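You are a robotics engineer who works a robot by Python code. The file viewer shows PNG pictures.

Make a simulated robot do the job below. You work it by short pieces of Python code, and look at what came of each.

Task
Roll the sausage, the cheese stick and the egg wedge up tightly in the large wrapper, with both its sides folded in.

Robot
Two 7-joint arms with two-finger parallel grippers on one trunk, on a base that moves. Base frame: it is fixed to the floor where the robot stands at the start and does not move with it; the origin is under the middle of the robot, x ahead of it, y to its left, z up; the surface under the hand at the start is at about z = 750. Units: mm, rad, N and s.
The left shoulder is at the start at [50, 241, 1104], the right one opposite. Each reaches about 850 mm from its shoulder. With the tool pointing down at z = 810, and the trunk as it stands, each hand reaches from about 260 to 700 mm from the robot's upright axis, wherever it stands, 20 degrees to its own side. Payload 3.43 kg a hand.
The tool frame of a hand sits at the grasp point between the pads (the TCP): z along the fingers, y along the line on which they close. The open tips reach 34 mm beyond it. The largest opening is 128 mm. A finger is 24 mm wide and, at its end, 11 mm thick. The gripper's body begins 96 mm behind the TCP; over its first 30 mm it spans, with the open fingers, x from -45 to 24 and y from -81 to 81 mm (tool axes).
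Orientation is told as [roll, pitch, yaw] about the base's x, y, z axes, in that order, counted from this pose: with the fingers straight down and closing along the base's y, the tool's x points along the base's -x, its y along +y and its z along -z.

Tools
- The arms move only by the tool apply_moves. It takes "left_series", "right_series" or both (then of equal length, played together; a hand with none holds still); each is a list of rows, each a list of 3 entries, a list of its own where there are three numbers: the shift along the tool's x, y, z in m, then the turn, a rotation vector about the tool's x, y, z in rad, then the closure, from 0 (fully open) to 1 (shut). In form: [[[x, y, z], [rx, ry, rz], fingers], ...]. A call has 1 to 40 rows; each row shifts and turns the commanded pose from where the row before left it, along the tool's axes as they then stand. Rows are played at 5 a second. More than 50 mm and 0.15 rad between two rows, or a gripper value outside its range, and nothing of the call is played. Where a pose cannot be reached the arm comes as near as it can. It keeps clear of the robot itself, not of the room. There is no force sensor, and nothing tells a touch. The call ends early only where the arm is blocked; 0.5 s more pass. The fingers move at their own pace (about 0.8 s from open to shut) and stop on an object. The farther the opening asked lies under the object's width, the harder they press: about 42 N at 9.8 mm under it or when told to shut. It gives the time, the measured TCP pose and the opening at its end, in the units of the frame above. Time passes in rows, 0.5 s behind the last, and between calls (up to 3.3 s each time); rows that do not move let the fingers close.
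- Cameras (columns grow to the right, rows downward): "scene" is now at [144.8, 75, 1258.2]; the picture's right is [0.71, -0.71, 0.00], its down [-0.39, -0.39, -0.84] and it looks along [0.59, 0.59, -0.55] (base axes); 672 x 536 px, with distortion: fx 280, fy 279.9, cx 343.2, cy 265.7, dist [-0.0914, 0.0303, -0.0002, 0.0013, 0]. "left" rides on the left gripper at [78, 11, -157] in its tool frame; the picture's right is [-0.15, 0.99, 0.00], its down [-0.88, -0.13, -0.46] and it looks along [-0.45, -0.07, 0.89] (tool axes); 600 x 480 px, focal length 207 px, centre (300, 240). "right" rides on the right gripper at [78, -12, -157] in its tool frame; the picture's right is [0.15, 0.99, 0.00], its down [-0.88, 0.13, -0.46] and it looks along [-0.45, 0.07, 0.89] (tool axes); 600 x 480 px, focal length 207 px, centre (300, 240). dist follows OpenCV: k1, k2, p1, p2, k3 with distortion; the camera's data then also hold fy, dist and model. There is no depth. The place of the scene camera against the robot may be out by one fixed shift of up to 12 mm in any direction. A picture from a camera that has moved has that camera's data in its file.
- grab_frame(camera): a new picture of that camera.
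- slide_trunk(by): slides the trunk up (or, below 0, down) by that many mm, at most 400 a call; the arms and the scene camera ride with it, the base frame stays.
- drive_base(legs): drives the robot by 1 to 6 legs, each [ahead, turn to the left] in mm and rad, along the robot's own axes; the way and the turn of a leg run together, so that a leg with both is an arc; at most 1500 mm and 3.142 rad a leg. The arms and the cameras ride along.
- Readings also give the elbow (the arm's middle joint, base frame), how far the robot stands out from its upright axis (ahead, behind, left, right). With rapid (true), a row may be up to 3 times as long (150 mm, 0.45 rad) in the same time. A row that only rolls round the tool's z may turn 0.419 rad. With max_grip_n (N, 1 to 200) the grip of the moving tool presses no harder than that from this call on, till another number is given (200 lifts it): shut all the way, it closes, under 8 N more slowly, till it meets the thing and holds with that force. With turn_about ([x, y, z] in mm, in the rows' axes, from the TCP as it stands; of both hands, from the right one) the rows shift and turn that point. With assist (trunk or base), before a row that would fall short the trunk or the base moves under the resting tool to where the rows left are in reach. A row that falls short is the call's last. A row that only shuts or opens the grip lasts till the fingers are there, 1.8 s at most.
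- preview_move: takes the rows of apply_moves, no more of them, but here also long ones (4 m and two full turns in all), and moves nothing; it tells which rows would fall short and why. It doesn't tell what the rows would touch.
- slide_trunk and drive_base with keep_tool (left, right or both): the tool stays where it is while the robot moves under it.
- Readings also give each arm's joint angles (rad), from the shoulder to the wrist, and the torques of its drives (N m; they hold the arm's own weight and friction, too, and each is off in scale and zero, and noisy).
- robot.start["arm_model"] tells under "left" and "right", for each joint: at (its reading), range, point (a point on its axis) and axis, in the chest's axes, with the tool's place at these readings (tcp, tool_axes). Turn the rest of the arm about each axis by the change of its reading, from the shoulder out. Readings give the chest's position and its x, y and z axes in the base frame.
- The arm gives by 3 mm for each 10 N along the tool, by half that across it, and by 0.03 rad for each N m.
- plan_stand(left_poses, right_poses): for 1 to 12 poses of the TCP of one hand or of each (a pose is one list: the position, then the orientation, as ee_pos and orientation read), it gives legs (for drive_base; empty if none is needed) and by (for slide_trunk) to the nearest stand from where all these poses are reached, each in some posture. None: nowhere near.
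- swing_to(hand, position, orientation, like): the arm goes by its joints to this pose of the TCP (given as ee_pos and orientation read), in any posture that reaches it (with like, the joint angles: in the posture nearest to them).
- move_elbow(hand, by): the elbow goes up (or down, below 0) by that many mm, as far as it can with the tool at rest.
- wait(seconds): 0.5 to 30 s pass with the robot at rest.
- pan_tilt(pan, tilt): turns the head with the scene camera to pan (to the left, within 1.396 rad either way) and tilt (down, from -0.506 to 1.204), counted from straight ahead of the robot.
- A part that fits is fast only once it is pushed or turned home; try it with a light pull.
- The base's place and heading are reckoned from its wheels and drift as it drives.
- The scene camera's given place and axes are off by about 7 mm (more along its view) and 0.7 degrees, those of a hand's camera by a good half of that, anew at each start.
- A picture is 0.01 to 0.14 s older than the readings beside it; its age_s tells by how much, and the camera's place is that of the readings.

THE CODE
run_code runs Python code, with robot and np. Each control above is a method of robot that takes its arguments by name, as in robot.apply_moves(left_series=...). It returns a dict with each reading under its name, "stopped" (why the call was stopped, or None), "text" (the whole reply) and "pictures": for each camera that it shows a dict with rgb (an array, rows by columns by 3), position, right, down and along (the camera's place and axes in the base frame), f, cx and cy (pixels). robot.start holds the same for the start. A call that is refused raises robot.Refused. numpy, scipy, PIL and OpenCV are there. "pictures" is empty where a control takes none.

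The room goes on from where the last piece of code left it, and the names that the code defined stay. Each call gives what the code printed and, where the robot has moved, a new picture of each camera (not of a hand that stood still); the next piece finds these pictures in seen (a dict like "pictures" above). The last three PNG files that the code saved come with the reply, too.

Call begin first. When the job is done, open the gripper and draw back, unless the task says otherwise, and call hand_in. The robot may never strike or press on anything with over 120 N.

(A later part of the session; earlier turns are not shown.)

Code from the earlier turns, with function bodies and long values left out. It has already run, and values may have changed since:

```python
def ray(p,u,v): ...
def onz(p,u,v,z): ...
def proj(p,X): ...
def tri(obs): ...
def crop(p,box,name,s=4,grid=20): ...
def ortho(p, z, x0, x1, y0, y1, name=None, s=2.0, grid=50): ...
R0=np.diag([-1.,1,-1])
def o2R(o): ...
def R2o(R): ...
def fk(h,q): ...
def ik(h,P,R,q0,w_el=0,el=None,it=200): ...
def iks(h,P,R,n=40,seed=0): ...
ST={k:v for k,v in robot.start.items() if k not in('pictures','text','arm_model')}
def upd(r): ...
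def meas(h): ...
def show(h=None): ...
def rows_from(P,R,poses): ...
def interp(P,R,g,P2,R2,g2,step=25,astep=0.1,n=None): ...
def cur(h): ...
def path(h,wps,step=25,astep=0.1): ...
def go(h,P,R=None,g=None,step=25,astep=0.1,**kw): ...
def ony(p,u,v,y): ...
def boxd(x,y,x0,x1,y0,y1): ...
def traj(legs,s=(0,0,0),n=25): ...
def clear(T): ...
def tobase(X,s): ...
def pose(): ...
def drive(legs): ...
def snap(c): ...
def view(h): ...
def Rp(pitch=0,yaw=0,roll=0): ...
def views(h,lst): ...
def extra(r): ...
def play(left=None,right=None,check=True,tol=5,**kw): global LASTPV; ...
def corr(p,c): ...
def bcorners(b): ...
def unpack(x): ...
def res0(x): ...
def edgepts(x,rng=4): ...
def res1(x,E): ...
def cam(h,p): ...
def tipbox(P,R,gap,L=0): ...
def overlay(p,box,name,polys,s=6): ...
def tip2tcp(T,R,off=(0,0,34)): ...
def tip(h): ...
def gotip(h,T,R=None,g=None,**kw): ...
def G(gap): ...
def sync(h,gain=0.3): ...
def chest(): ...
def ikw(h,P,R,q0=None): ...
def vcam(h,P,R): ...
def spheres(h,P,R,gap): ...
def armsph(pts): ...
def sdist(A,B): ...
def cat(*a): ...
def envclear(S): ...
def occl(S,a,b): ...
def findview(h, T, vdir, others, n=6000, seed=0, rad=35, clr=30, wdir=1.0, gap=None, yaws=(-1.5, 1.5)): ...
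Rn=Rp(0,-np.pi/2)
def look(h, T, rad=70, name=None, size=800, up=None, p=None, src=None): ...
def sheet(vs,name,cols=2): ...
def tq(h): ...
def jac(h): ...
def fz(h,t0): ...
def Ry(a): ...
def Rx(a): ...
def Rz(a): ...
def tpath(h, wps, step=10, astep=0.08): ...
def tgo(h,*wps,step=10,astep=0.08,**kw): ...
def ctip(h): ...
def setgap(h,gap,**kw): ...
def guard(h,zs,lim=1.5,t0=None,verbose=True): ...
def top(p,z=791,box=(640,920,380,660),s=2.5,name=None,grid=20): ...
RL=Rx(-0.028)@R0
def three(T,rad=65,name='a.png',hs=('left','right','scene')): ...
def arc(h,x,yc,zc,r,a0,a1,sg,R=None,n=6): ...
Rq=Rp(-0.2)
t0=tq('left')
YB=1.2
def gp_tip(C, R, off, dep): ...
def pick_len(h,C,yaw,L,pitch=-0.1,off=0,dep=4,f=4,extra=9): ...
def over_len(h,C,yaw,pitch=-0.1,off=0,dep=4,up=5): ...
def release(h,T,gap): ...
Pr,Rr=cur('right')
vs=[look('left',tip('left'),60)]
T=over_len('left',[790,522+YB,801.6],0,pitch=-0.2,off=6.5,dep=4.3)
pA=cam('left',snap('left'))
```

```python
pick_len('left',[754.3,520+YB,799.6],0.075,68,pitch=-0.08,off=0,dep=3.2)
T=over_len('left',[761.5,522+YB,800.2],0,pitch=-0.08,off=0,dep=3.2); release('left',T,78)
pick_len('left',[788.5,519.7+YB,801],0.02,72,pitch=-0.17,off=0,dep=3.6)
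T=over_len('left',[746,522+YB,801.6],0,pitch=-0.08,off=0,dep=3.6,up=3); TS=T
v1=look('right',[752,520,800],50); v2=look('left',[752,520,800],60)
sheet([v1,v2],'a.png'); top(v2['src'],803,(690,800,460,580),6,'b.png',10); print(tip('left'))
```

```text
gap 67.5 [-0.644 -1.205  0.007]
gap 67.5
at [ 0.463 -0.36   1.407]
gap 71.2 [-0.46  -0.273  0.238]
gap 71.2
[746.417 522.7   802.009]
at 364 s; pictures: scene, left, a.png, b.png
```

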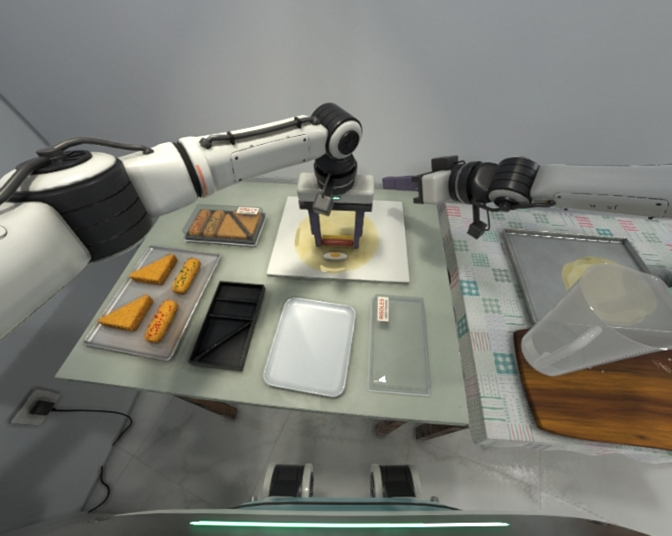

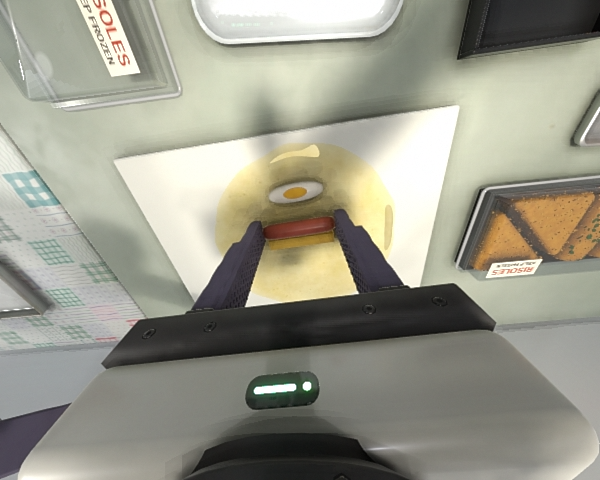

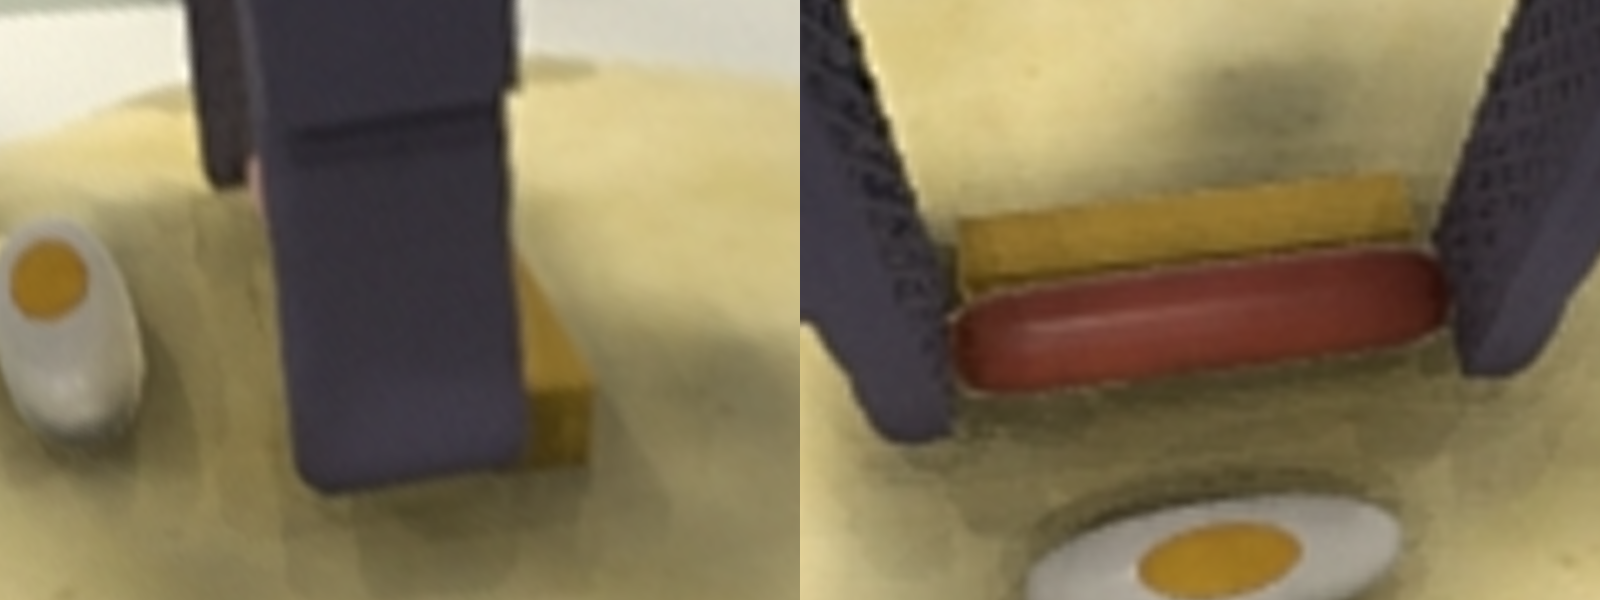

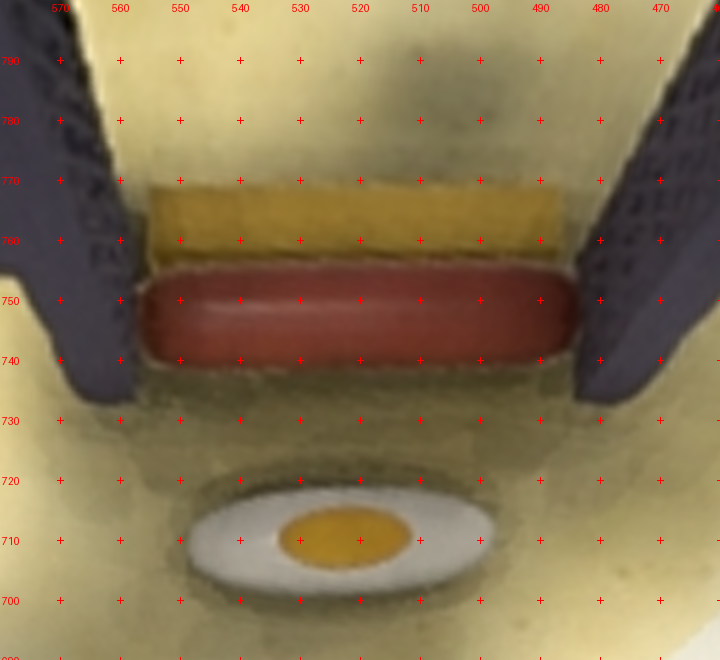

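```python
tgo('left',(TS,),step=2); release('left',TS+[3.2,0,0],81)
pick_len('left',[710,523.3+YB,800.5],0.03,52,pitch=-0.08,off=5.5,dep=3.6)
T=over_len('left',[761,521+YB,812.6],0,pitch=-0.08,off=5.5,dep=3.6,up=3); TS=T
v1=look('right',[756,520,805],45); v2=look('left',[756,520,805],60)
sheet([v1,v2],'a.png'); top(v2['src'],805,(690,800,460,580),6,'b.png',10); print(tip('left'))
```

```text
at [-0.771  1.305 -0.003]
gap 50.7 [-1.018 -1.496 -0.44 ]
gap 50.7
[766.719 521.734 810.117]
at 378 s; pictures: scene, left, a.png, b.png
```

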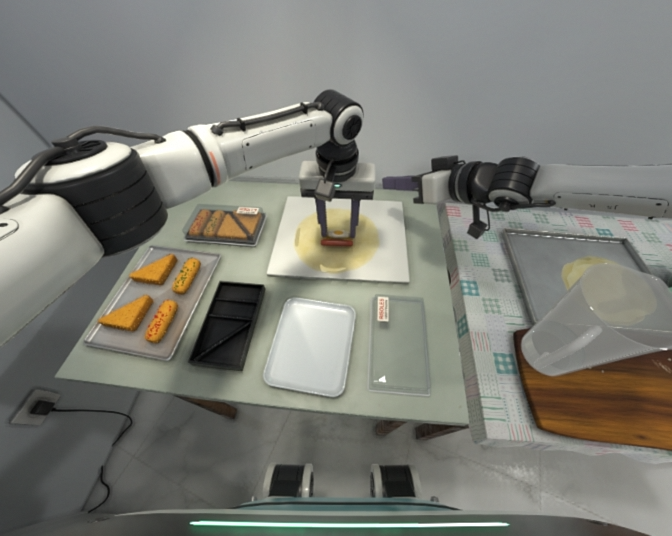

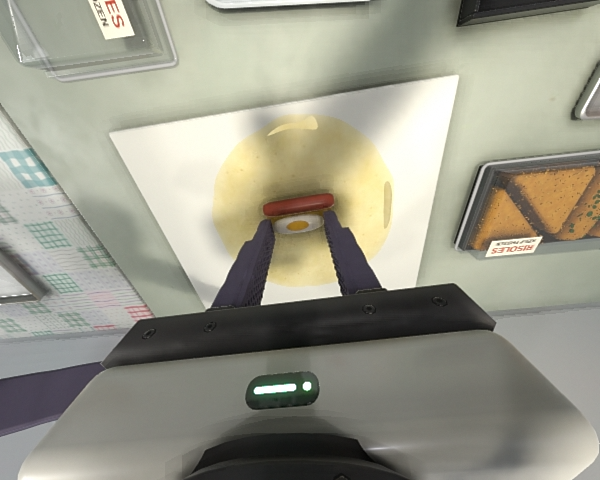

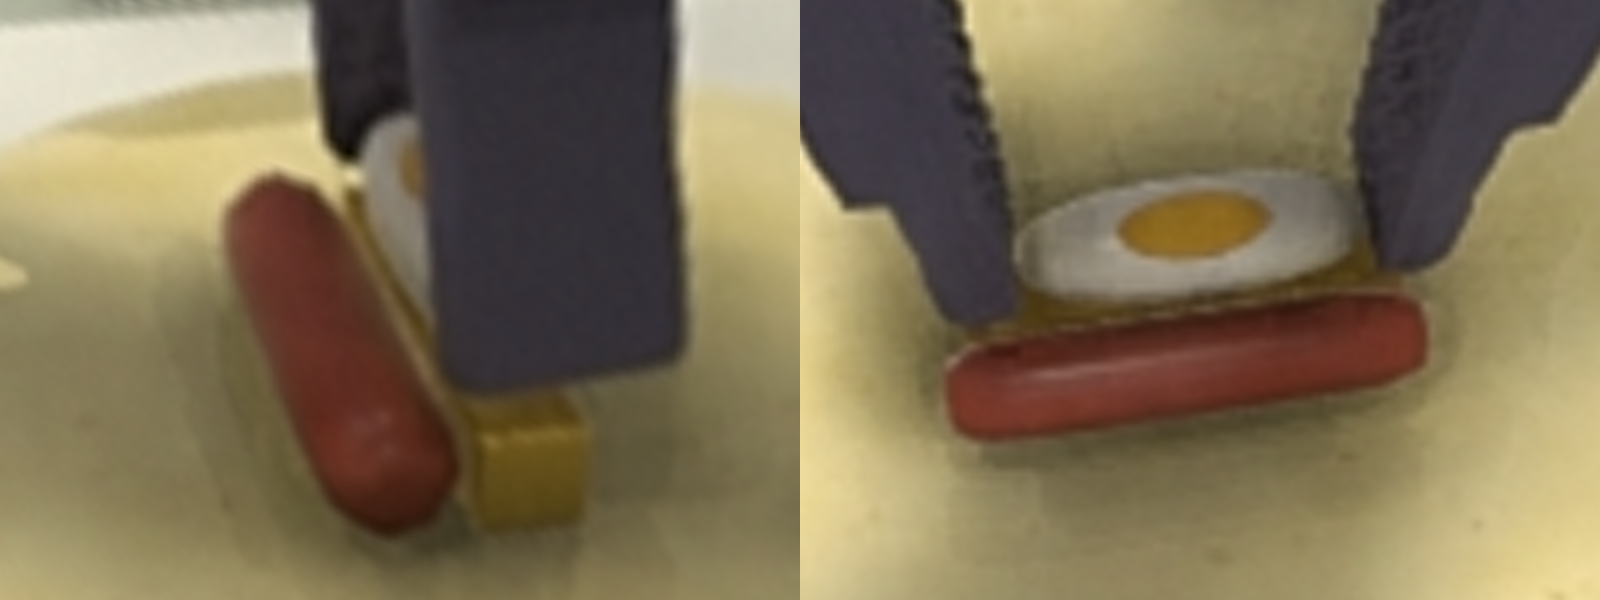

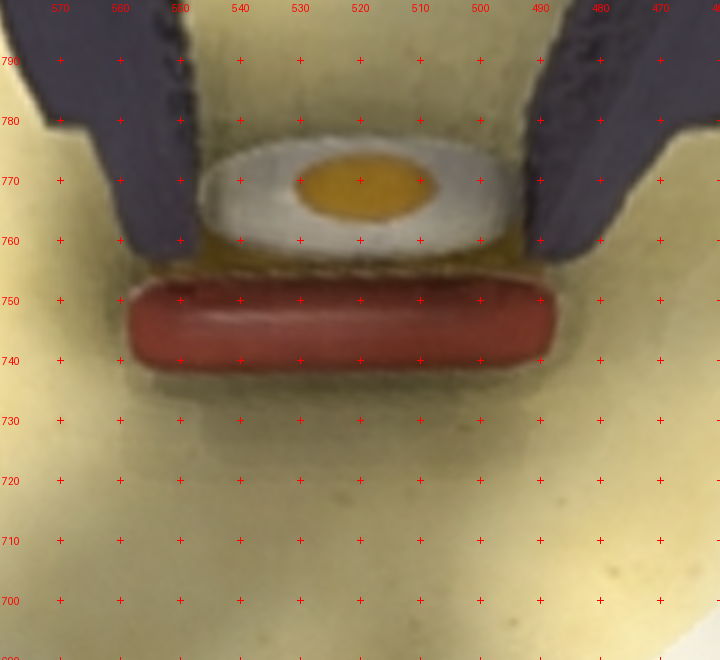

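```python
release('left',TS+[-1.5,1.5,0.2],61)
v1=look('right',[756,520,805],45)
upd(robot.wait(seconds=5))
v1b=look('right',[756,520,805],45); v2=look('left',[756,520,805],60)
sheet([v1,v1b,v2],'a.png'); sheet([top(v2['src'],805,(700,800,460,580),6,None,10),top(v2['src'],793,(650,850,400,640),3,None,20)],'b.png')
```

```text
at [-0.384  0.54   0.572]
at 386 s; pictures: scene, left, a.png, b.png
```

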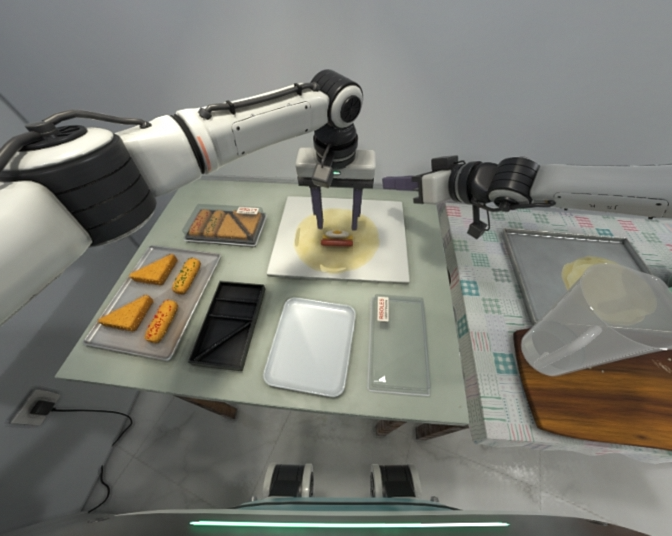

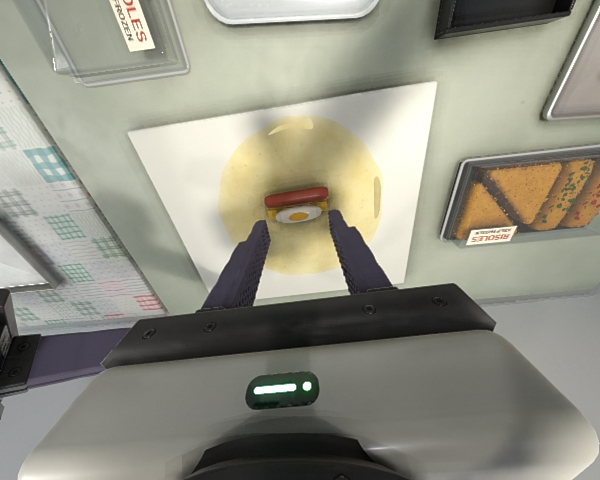

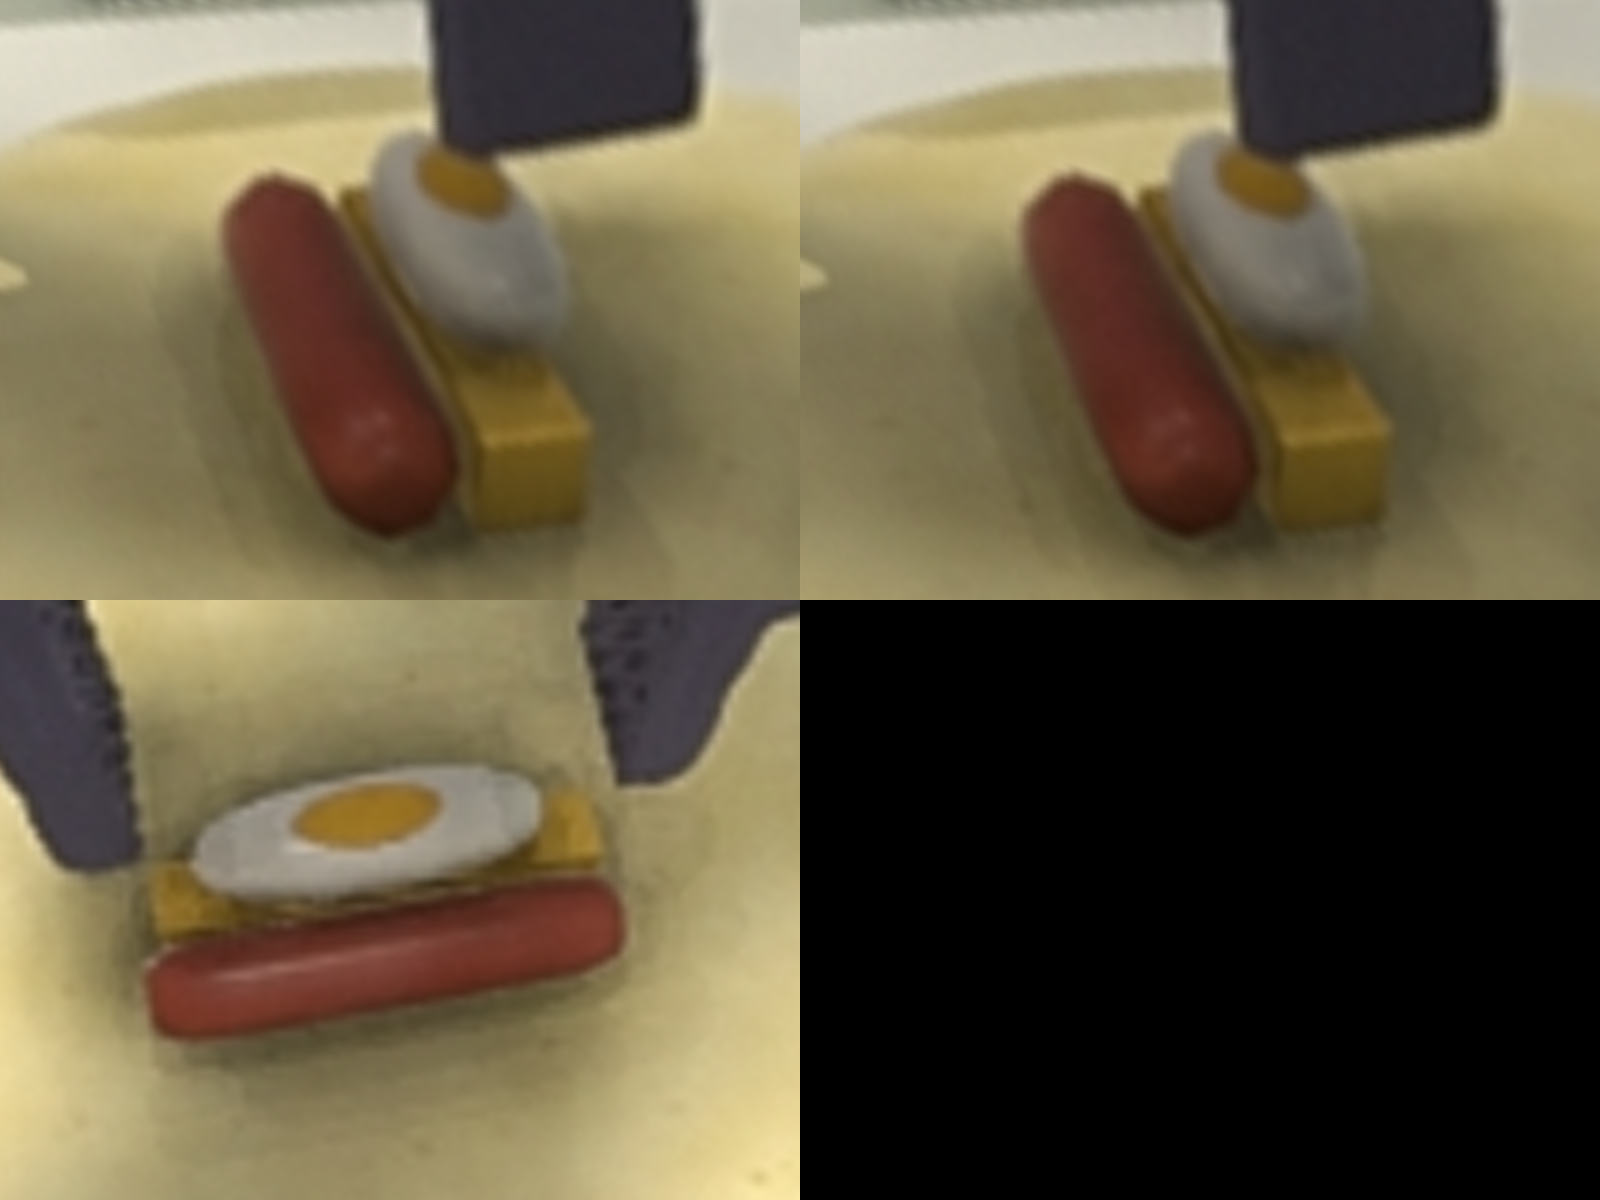

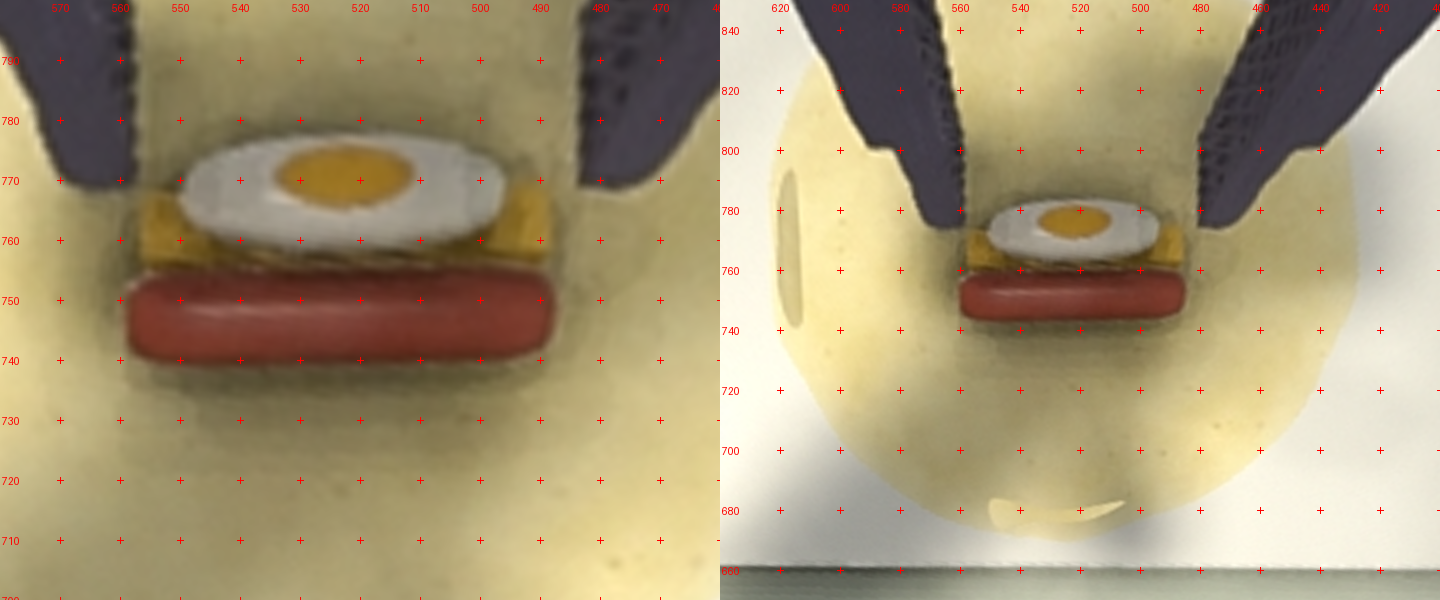

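```python
R=Rp(-0.08); T=gp_tip([763.5,522.5+YB,812.3],R,5.5,3.6)
tgo('left',(T+[0,0,10],R),step=8); tgo('left',(T,),step=4)
go('left',None,None,1.0,max_grip_n=3,check=False); upd(robot.wait(seconds=0.5)); print(ST['left_finger_gap'],tip('left')-T)
tgo('left',(T+[0,0,2],),(T+[-3.8,0,2],),step=2)
release('left',T+[-3.8,0,0.5],61)
upd(robot.wait(seconds=2))
v1b=look('right',[756,520,805],45); v2=look('left',[756,520,805],60)
sheet([v1b,v2],'a.png'); sheet([top(v2['src'],805,(700,800,460,580),6,None,10),top(v2['src'],793,(650,850,400,640),3,None,20)],'b.png')
```

```text
50.9 [ 0.61   0.936 -0.56 ]
at [-0.69  -1.164 -0.56 ]
at 398 s; pictures: scene, a.png, b.png
```

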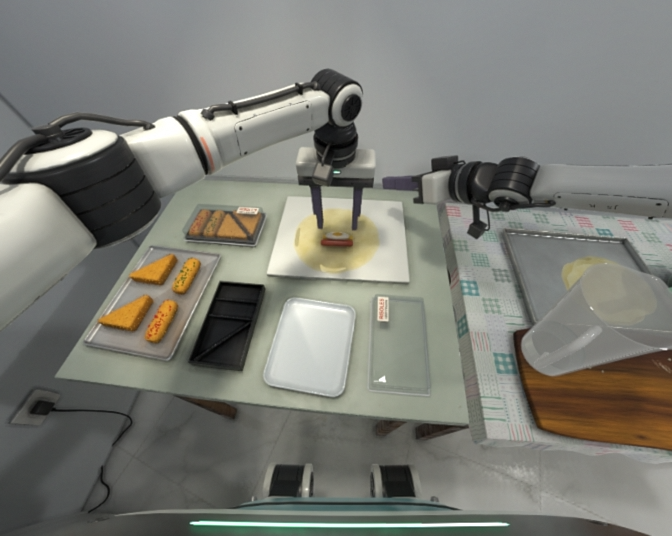

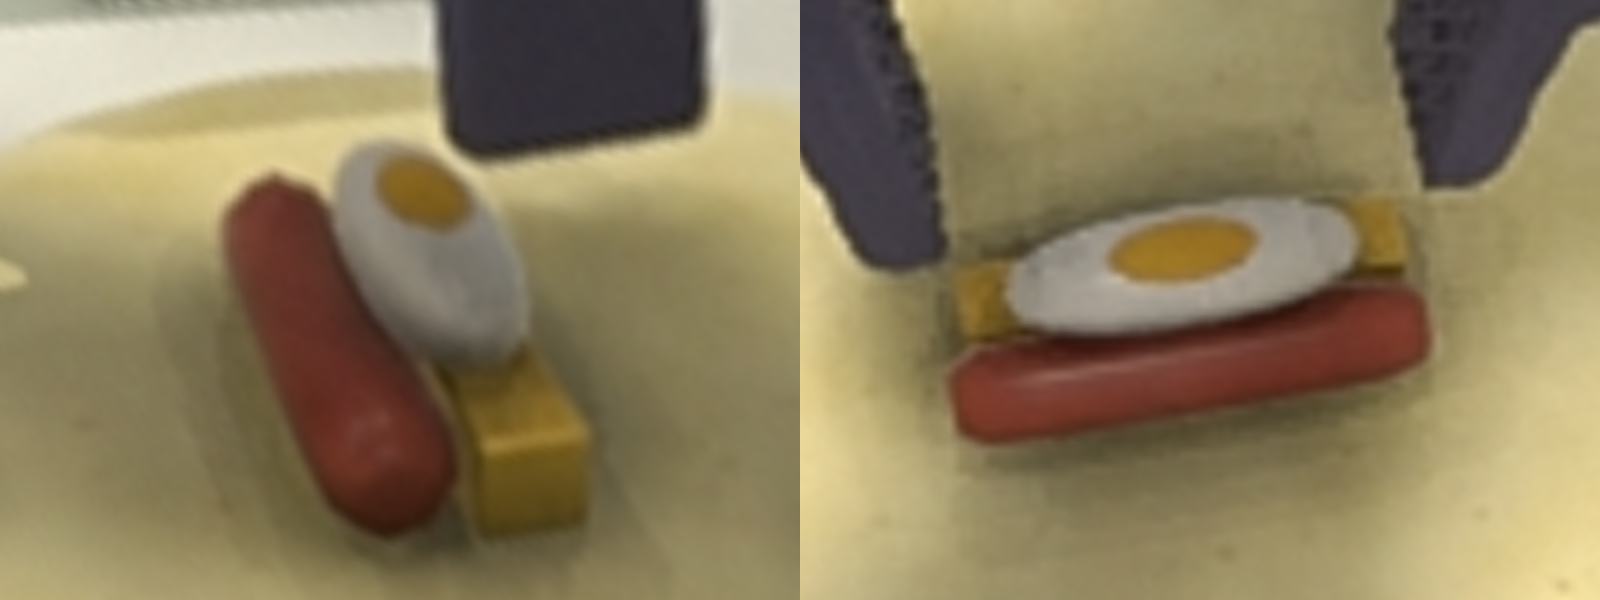

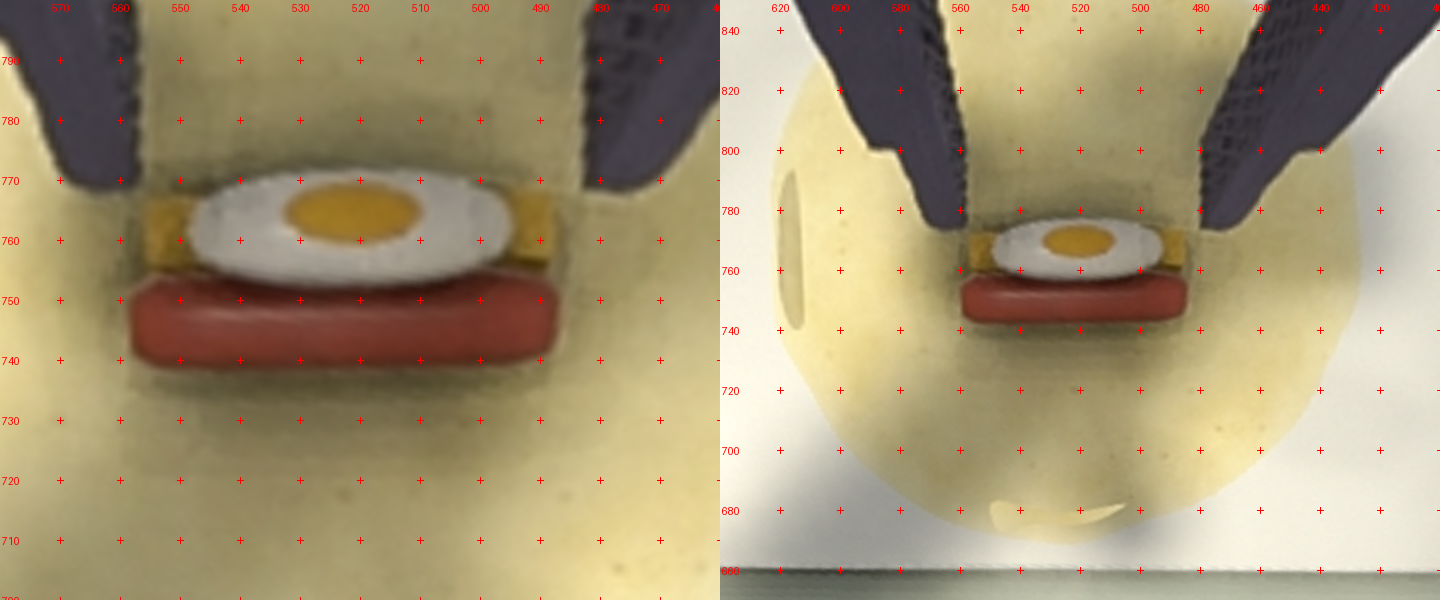

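```python
def pinch(h,T,R,gap=22,lim=5,zs=(794.5,793,792,791,790.3,789.6,789)):
    tgo(h,([T[0],T[1],798],R),step=10); sync(h); t0=tq(h)
    guard(h,zs,lim=lim,t0=t0)
    setgap(h,gap-7,max_grip_n=10); setgap(h,7); go(h,None,None,1.0,check=False); upd(robot.wait(seconds=0.5))
    print('pinch gap',ST[h+'_finger_gap'],tip(h),ST[h+'_orientation']); return ST[h+'_finger_gap']>1
tgo('left',([768,614.5,835],RL,G(22)),step=15,max_grip_n=200); sync('left')
tgo('left',([768,614.5,799],RL),step=12); sync('left'); print(tip('left'),ST['left_orientation'],ST['left_finger_gap'])
pA=cam('left',snap('left')); a=top(pA,792,(710,830,530,660),5,None,10)
ok=pinch('left',[768,614.5],RL)
pA=cam('left',snap('left')); b=top(pA,800,(710,830,530,660),5,None,10); sheet([a,b],'a.png')
```

```text
[768.863 613.382 797.813] [-0.027, 0.004, -0.001] 22.2
guard [(794.5, 794.8, -0.2), (793.0, 794.3, 0.9), (792.0, 794.3, 1.9), (791.0, 794.2, 3.6), (790.3, 794.2, 5.1)]
pinch gap 2.7 [767.138 615.178 794.019] [-0.033, -0.001, 0.004]
at 407 s; pictures: scene, left, a.png
```

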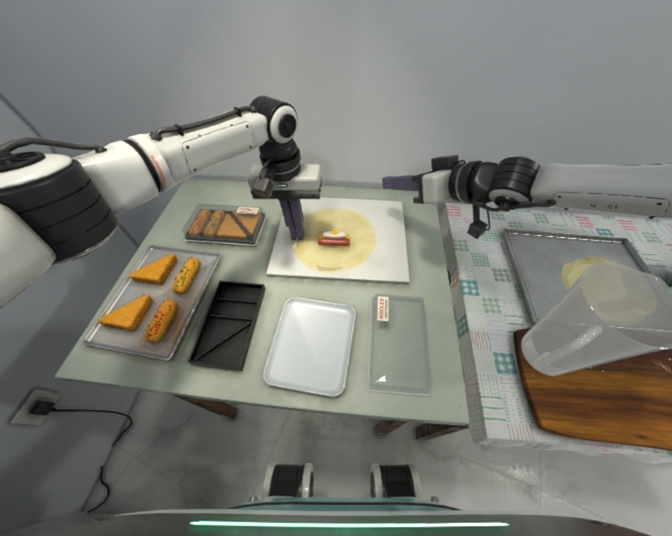

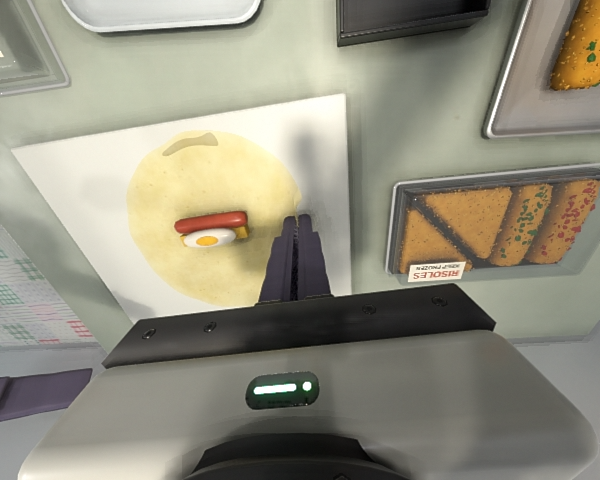

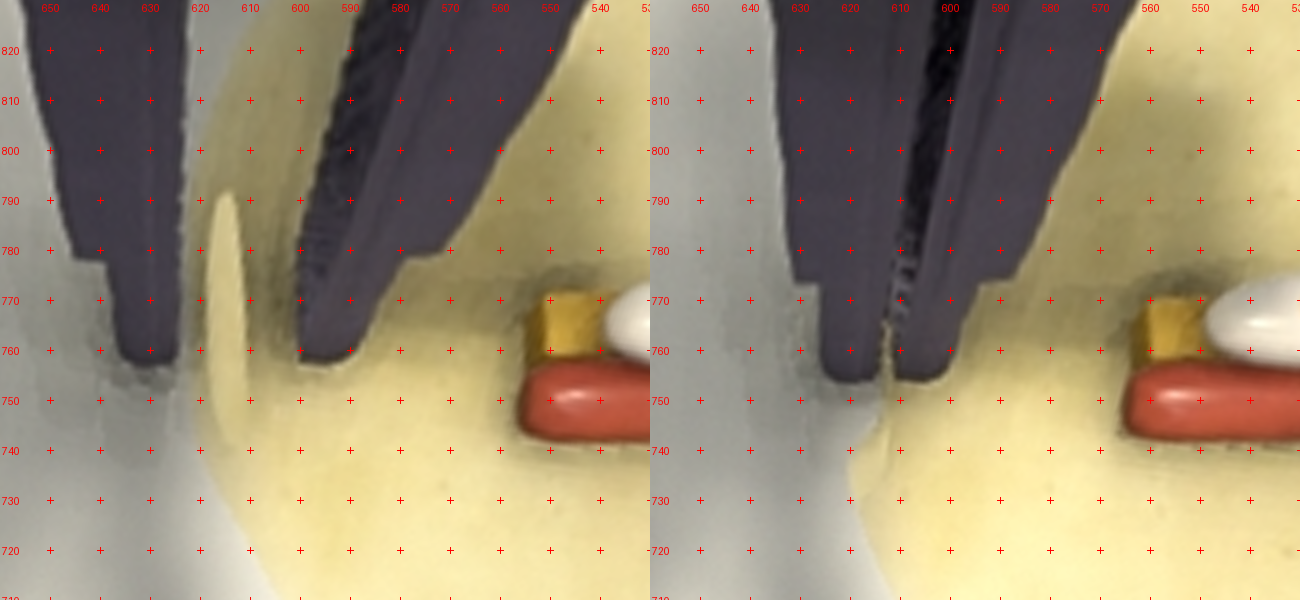

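```python
tgo('left',([768,614,797],R0),*arc('left',768,568,794,45,0.25,1.6,1,Rp(-0.04),8),step=4.5)
tgo('left',([768,556,836],Rp(-0.07)),([768,547,831],),([768,540,825],Rp(-0.09)),step=4)
vs=three([760,545,810],hs=('left','right'))
tgo('left',([768,535,822.5],),step=2.5)
vs+=three([760,545,810],hs=('left','right'))
sheet(vs,'a.png'); sheet([look('scene',[760,530,810],110),top(vs[2]['src'],800,(660,850,400,620),3.3,None,20)],'b.png')
```

```text
at 416 s; pictures: scene, left, a.png, b.png
```

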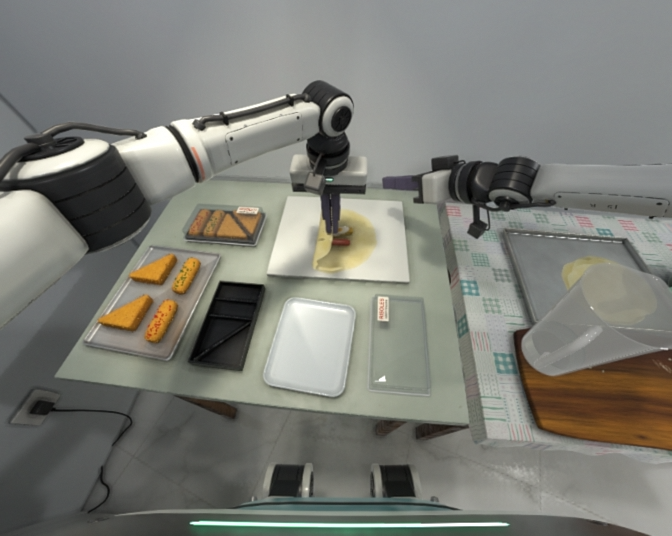

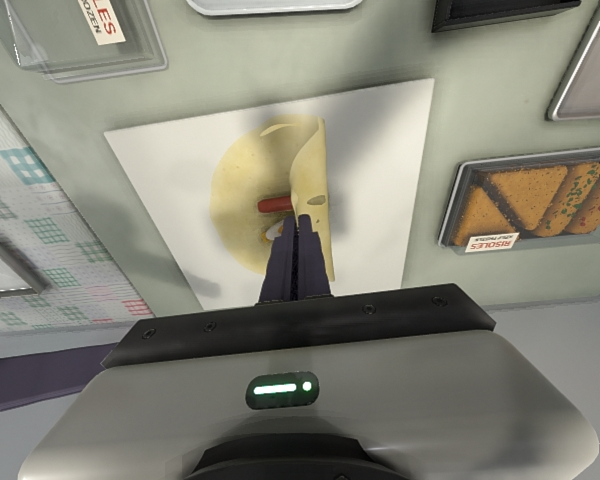

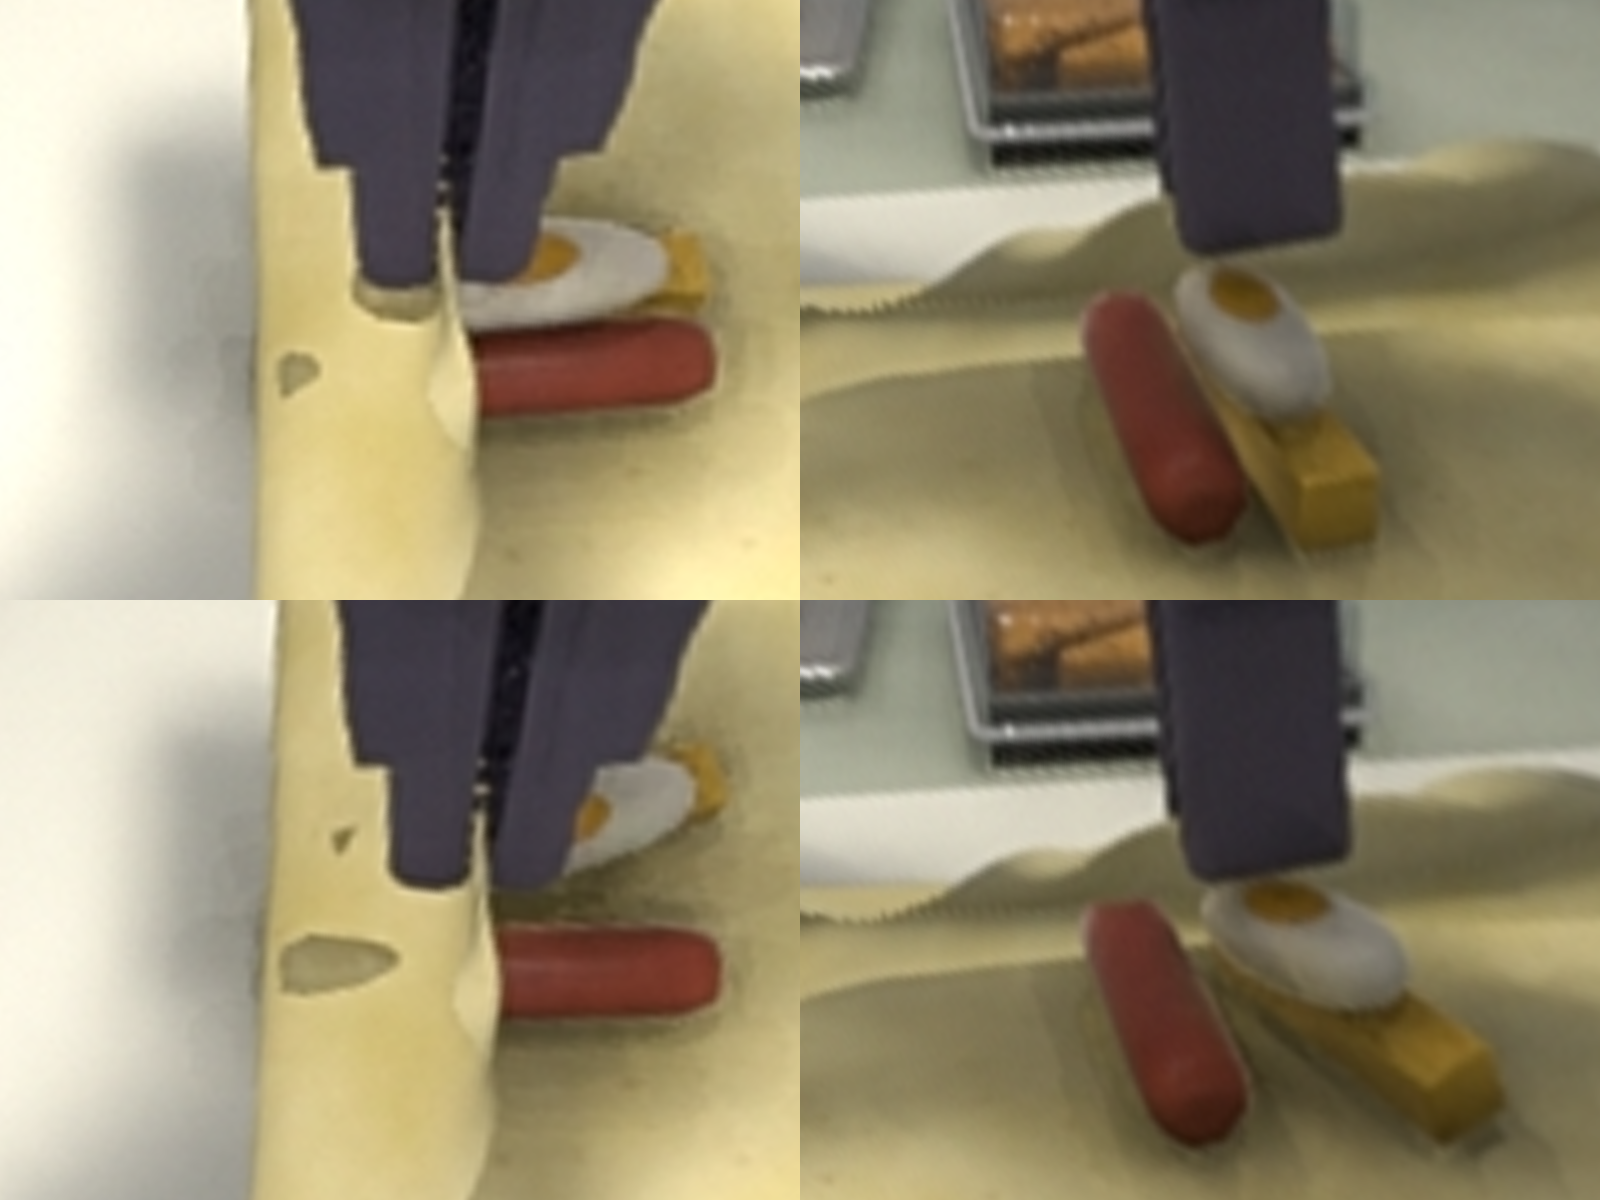

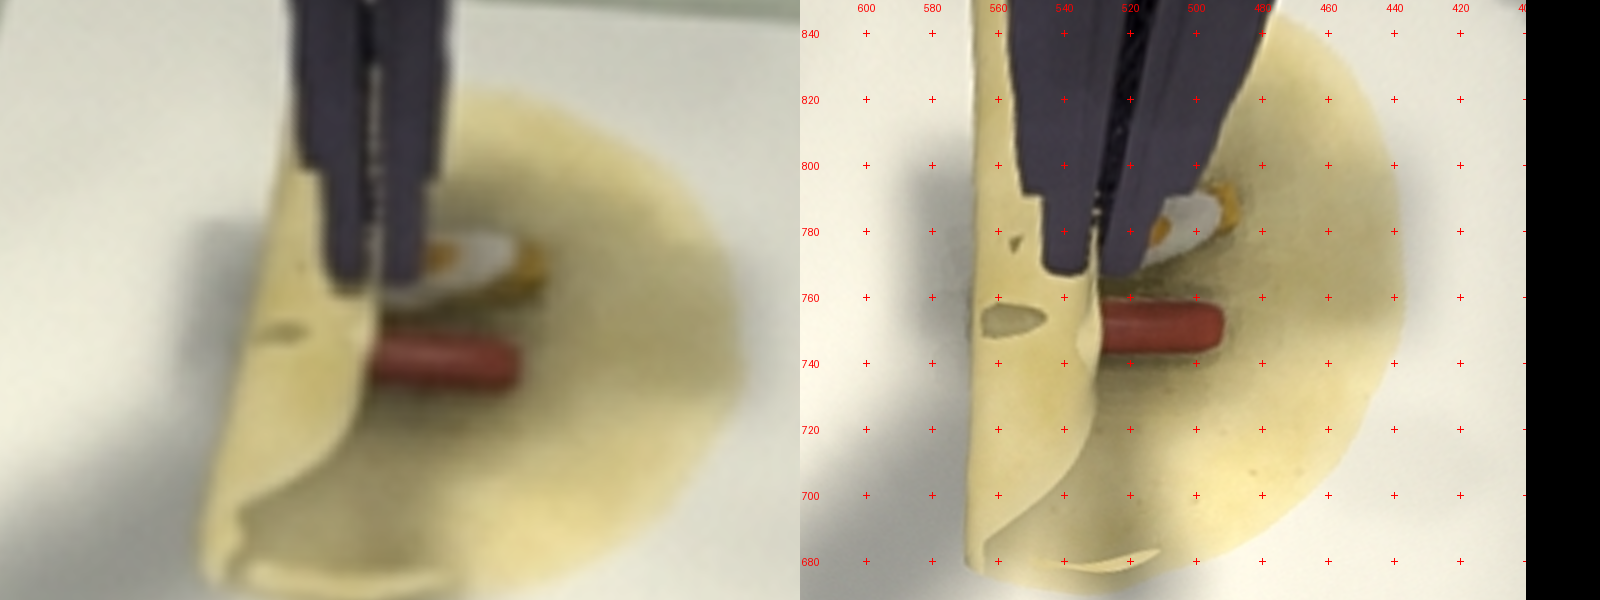

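```python
tgo('left',([768,535,825.5],),step=2)
tgo('left',([768,527,826],Rp(-0.09),G(22)),step=1.5,astep=0.02); upd(robot.wait(seconds=0.6)); print(ST['left_finger_gap'])
vs=[look('right',[760,535,810],65)]
tgo('left',([775,525,850],Rp(-0.14)),([790,521,865],Rp(-0.22),G(110)),step=8,max_grip_n=200); sync('left')
vs+=three([760,535,810],hs=('right','left'))
sheet(vs,'a.png'); top(vs[-1]['src'],801,(660,880,420,620),4.5,'b.png',10)
```

```text
22.2
at 422 s; pictures: scene, left, a.png, b.png
```

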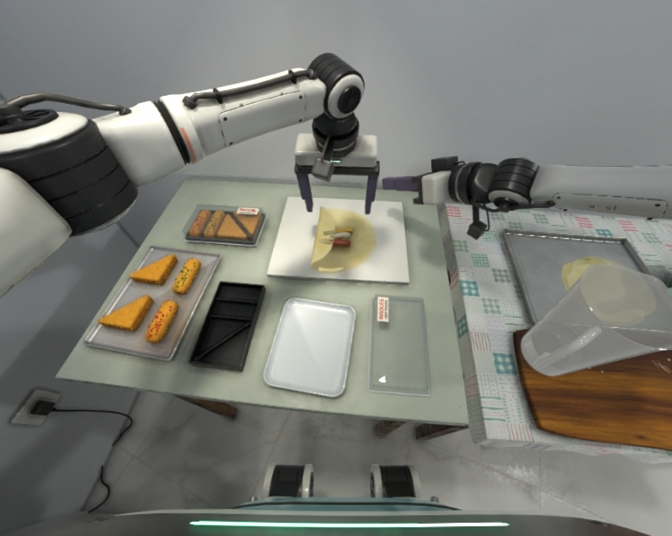

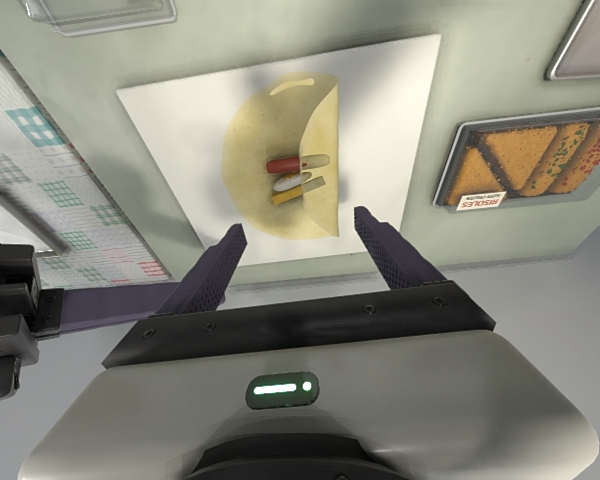

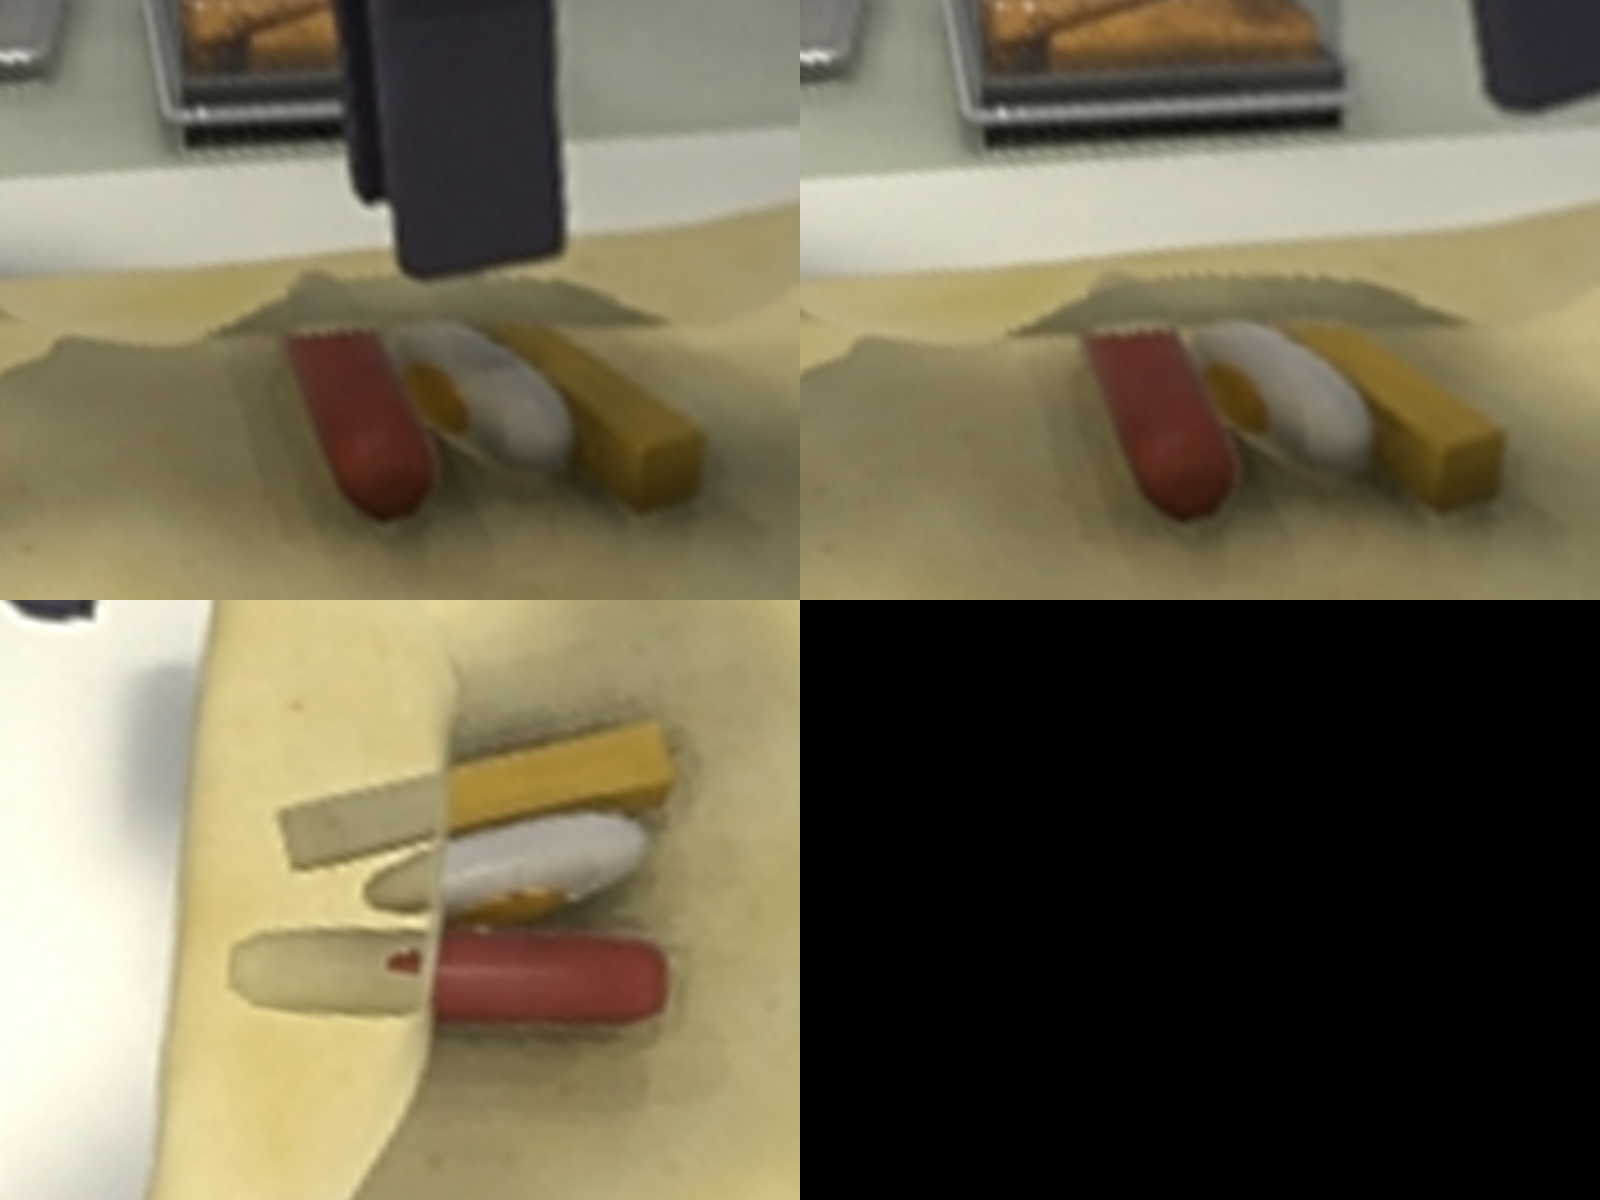

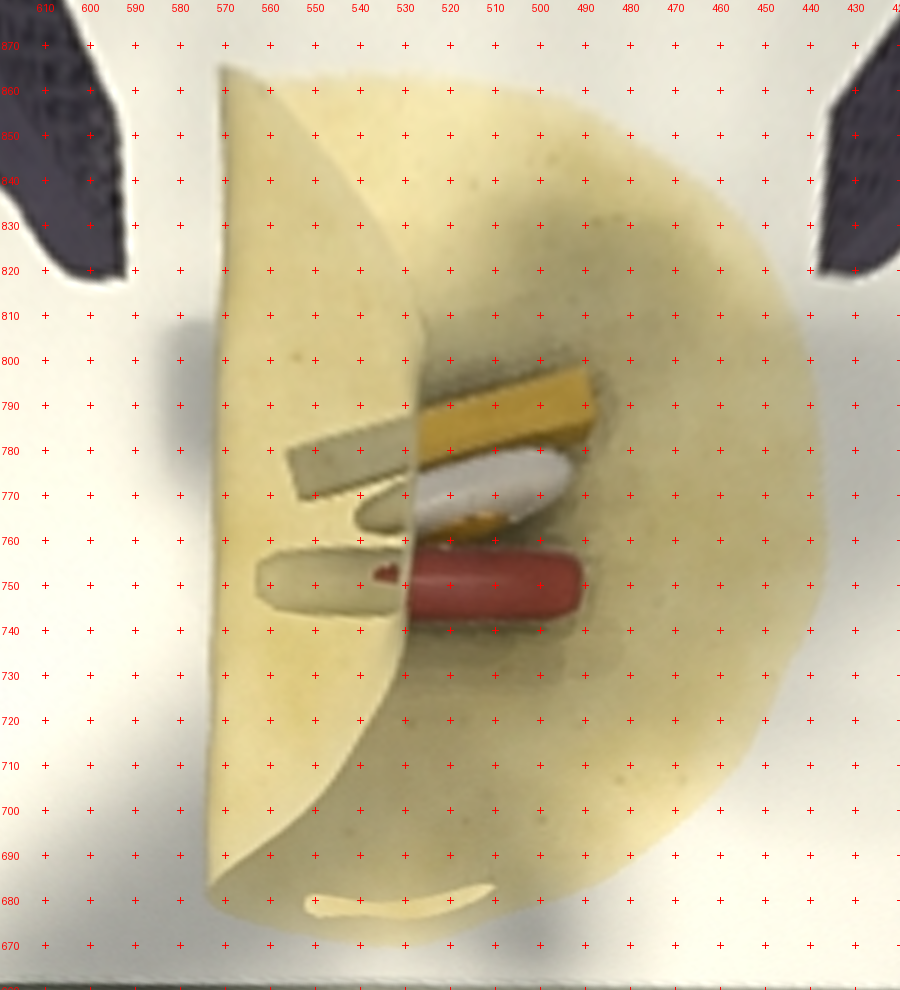

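```python
Rg=Ry(-0.04)@Rn
tgo('left',([765,508,850],Rg,G(78)),step=15,astep=0.14); sync('left')
tgo('left',([765,508,799],Rg),step=10); sync('left'); print(tip('left'),ST['left_finger_gap'])
vs=[look('right',[765,515,803],55)]
go('left',None,None,G(54),max_grip_n=3,check=False); upd(robot.wait(seconds=1.5)); print(ST['left_finger_gap'])
vs.append(look('right',[765,515,803],55))
tgo('left',([763.5,508,798.5],None,G(43)),check=False); upd(robot.wait(seconds=1)); print(ST['left_finger_gap'])
vs.append(look('right',[765,515,803],55)); vs.append(look('left',[765,520,803],55))
sheet(vs,'a.png')
```

```text
[764.758 509.132 799.423] 78.2
54.8
42.3
at 434 s; pictures: scene, left, a.png
```

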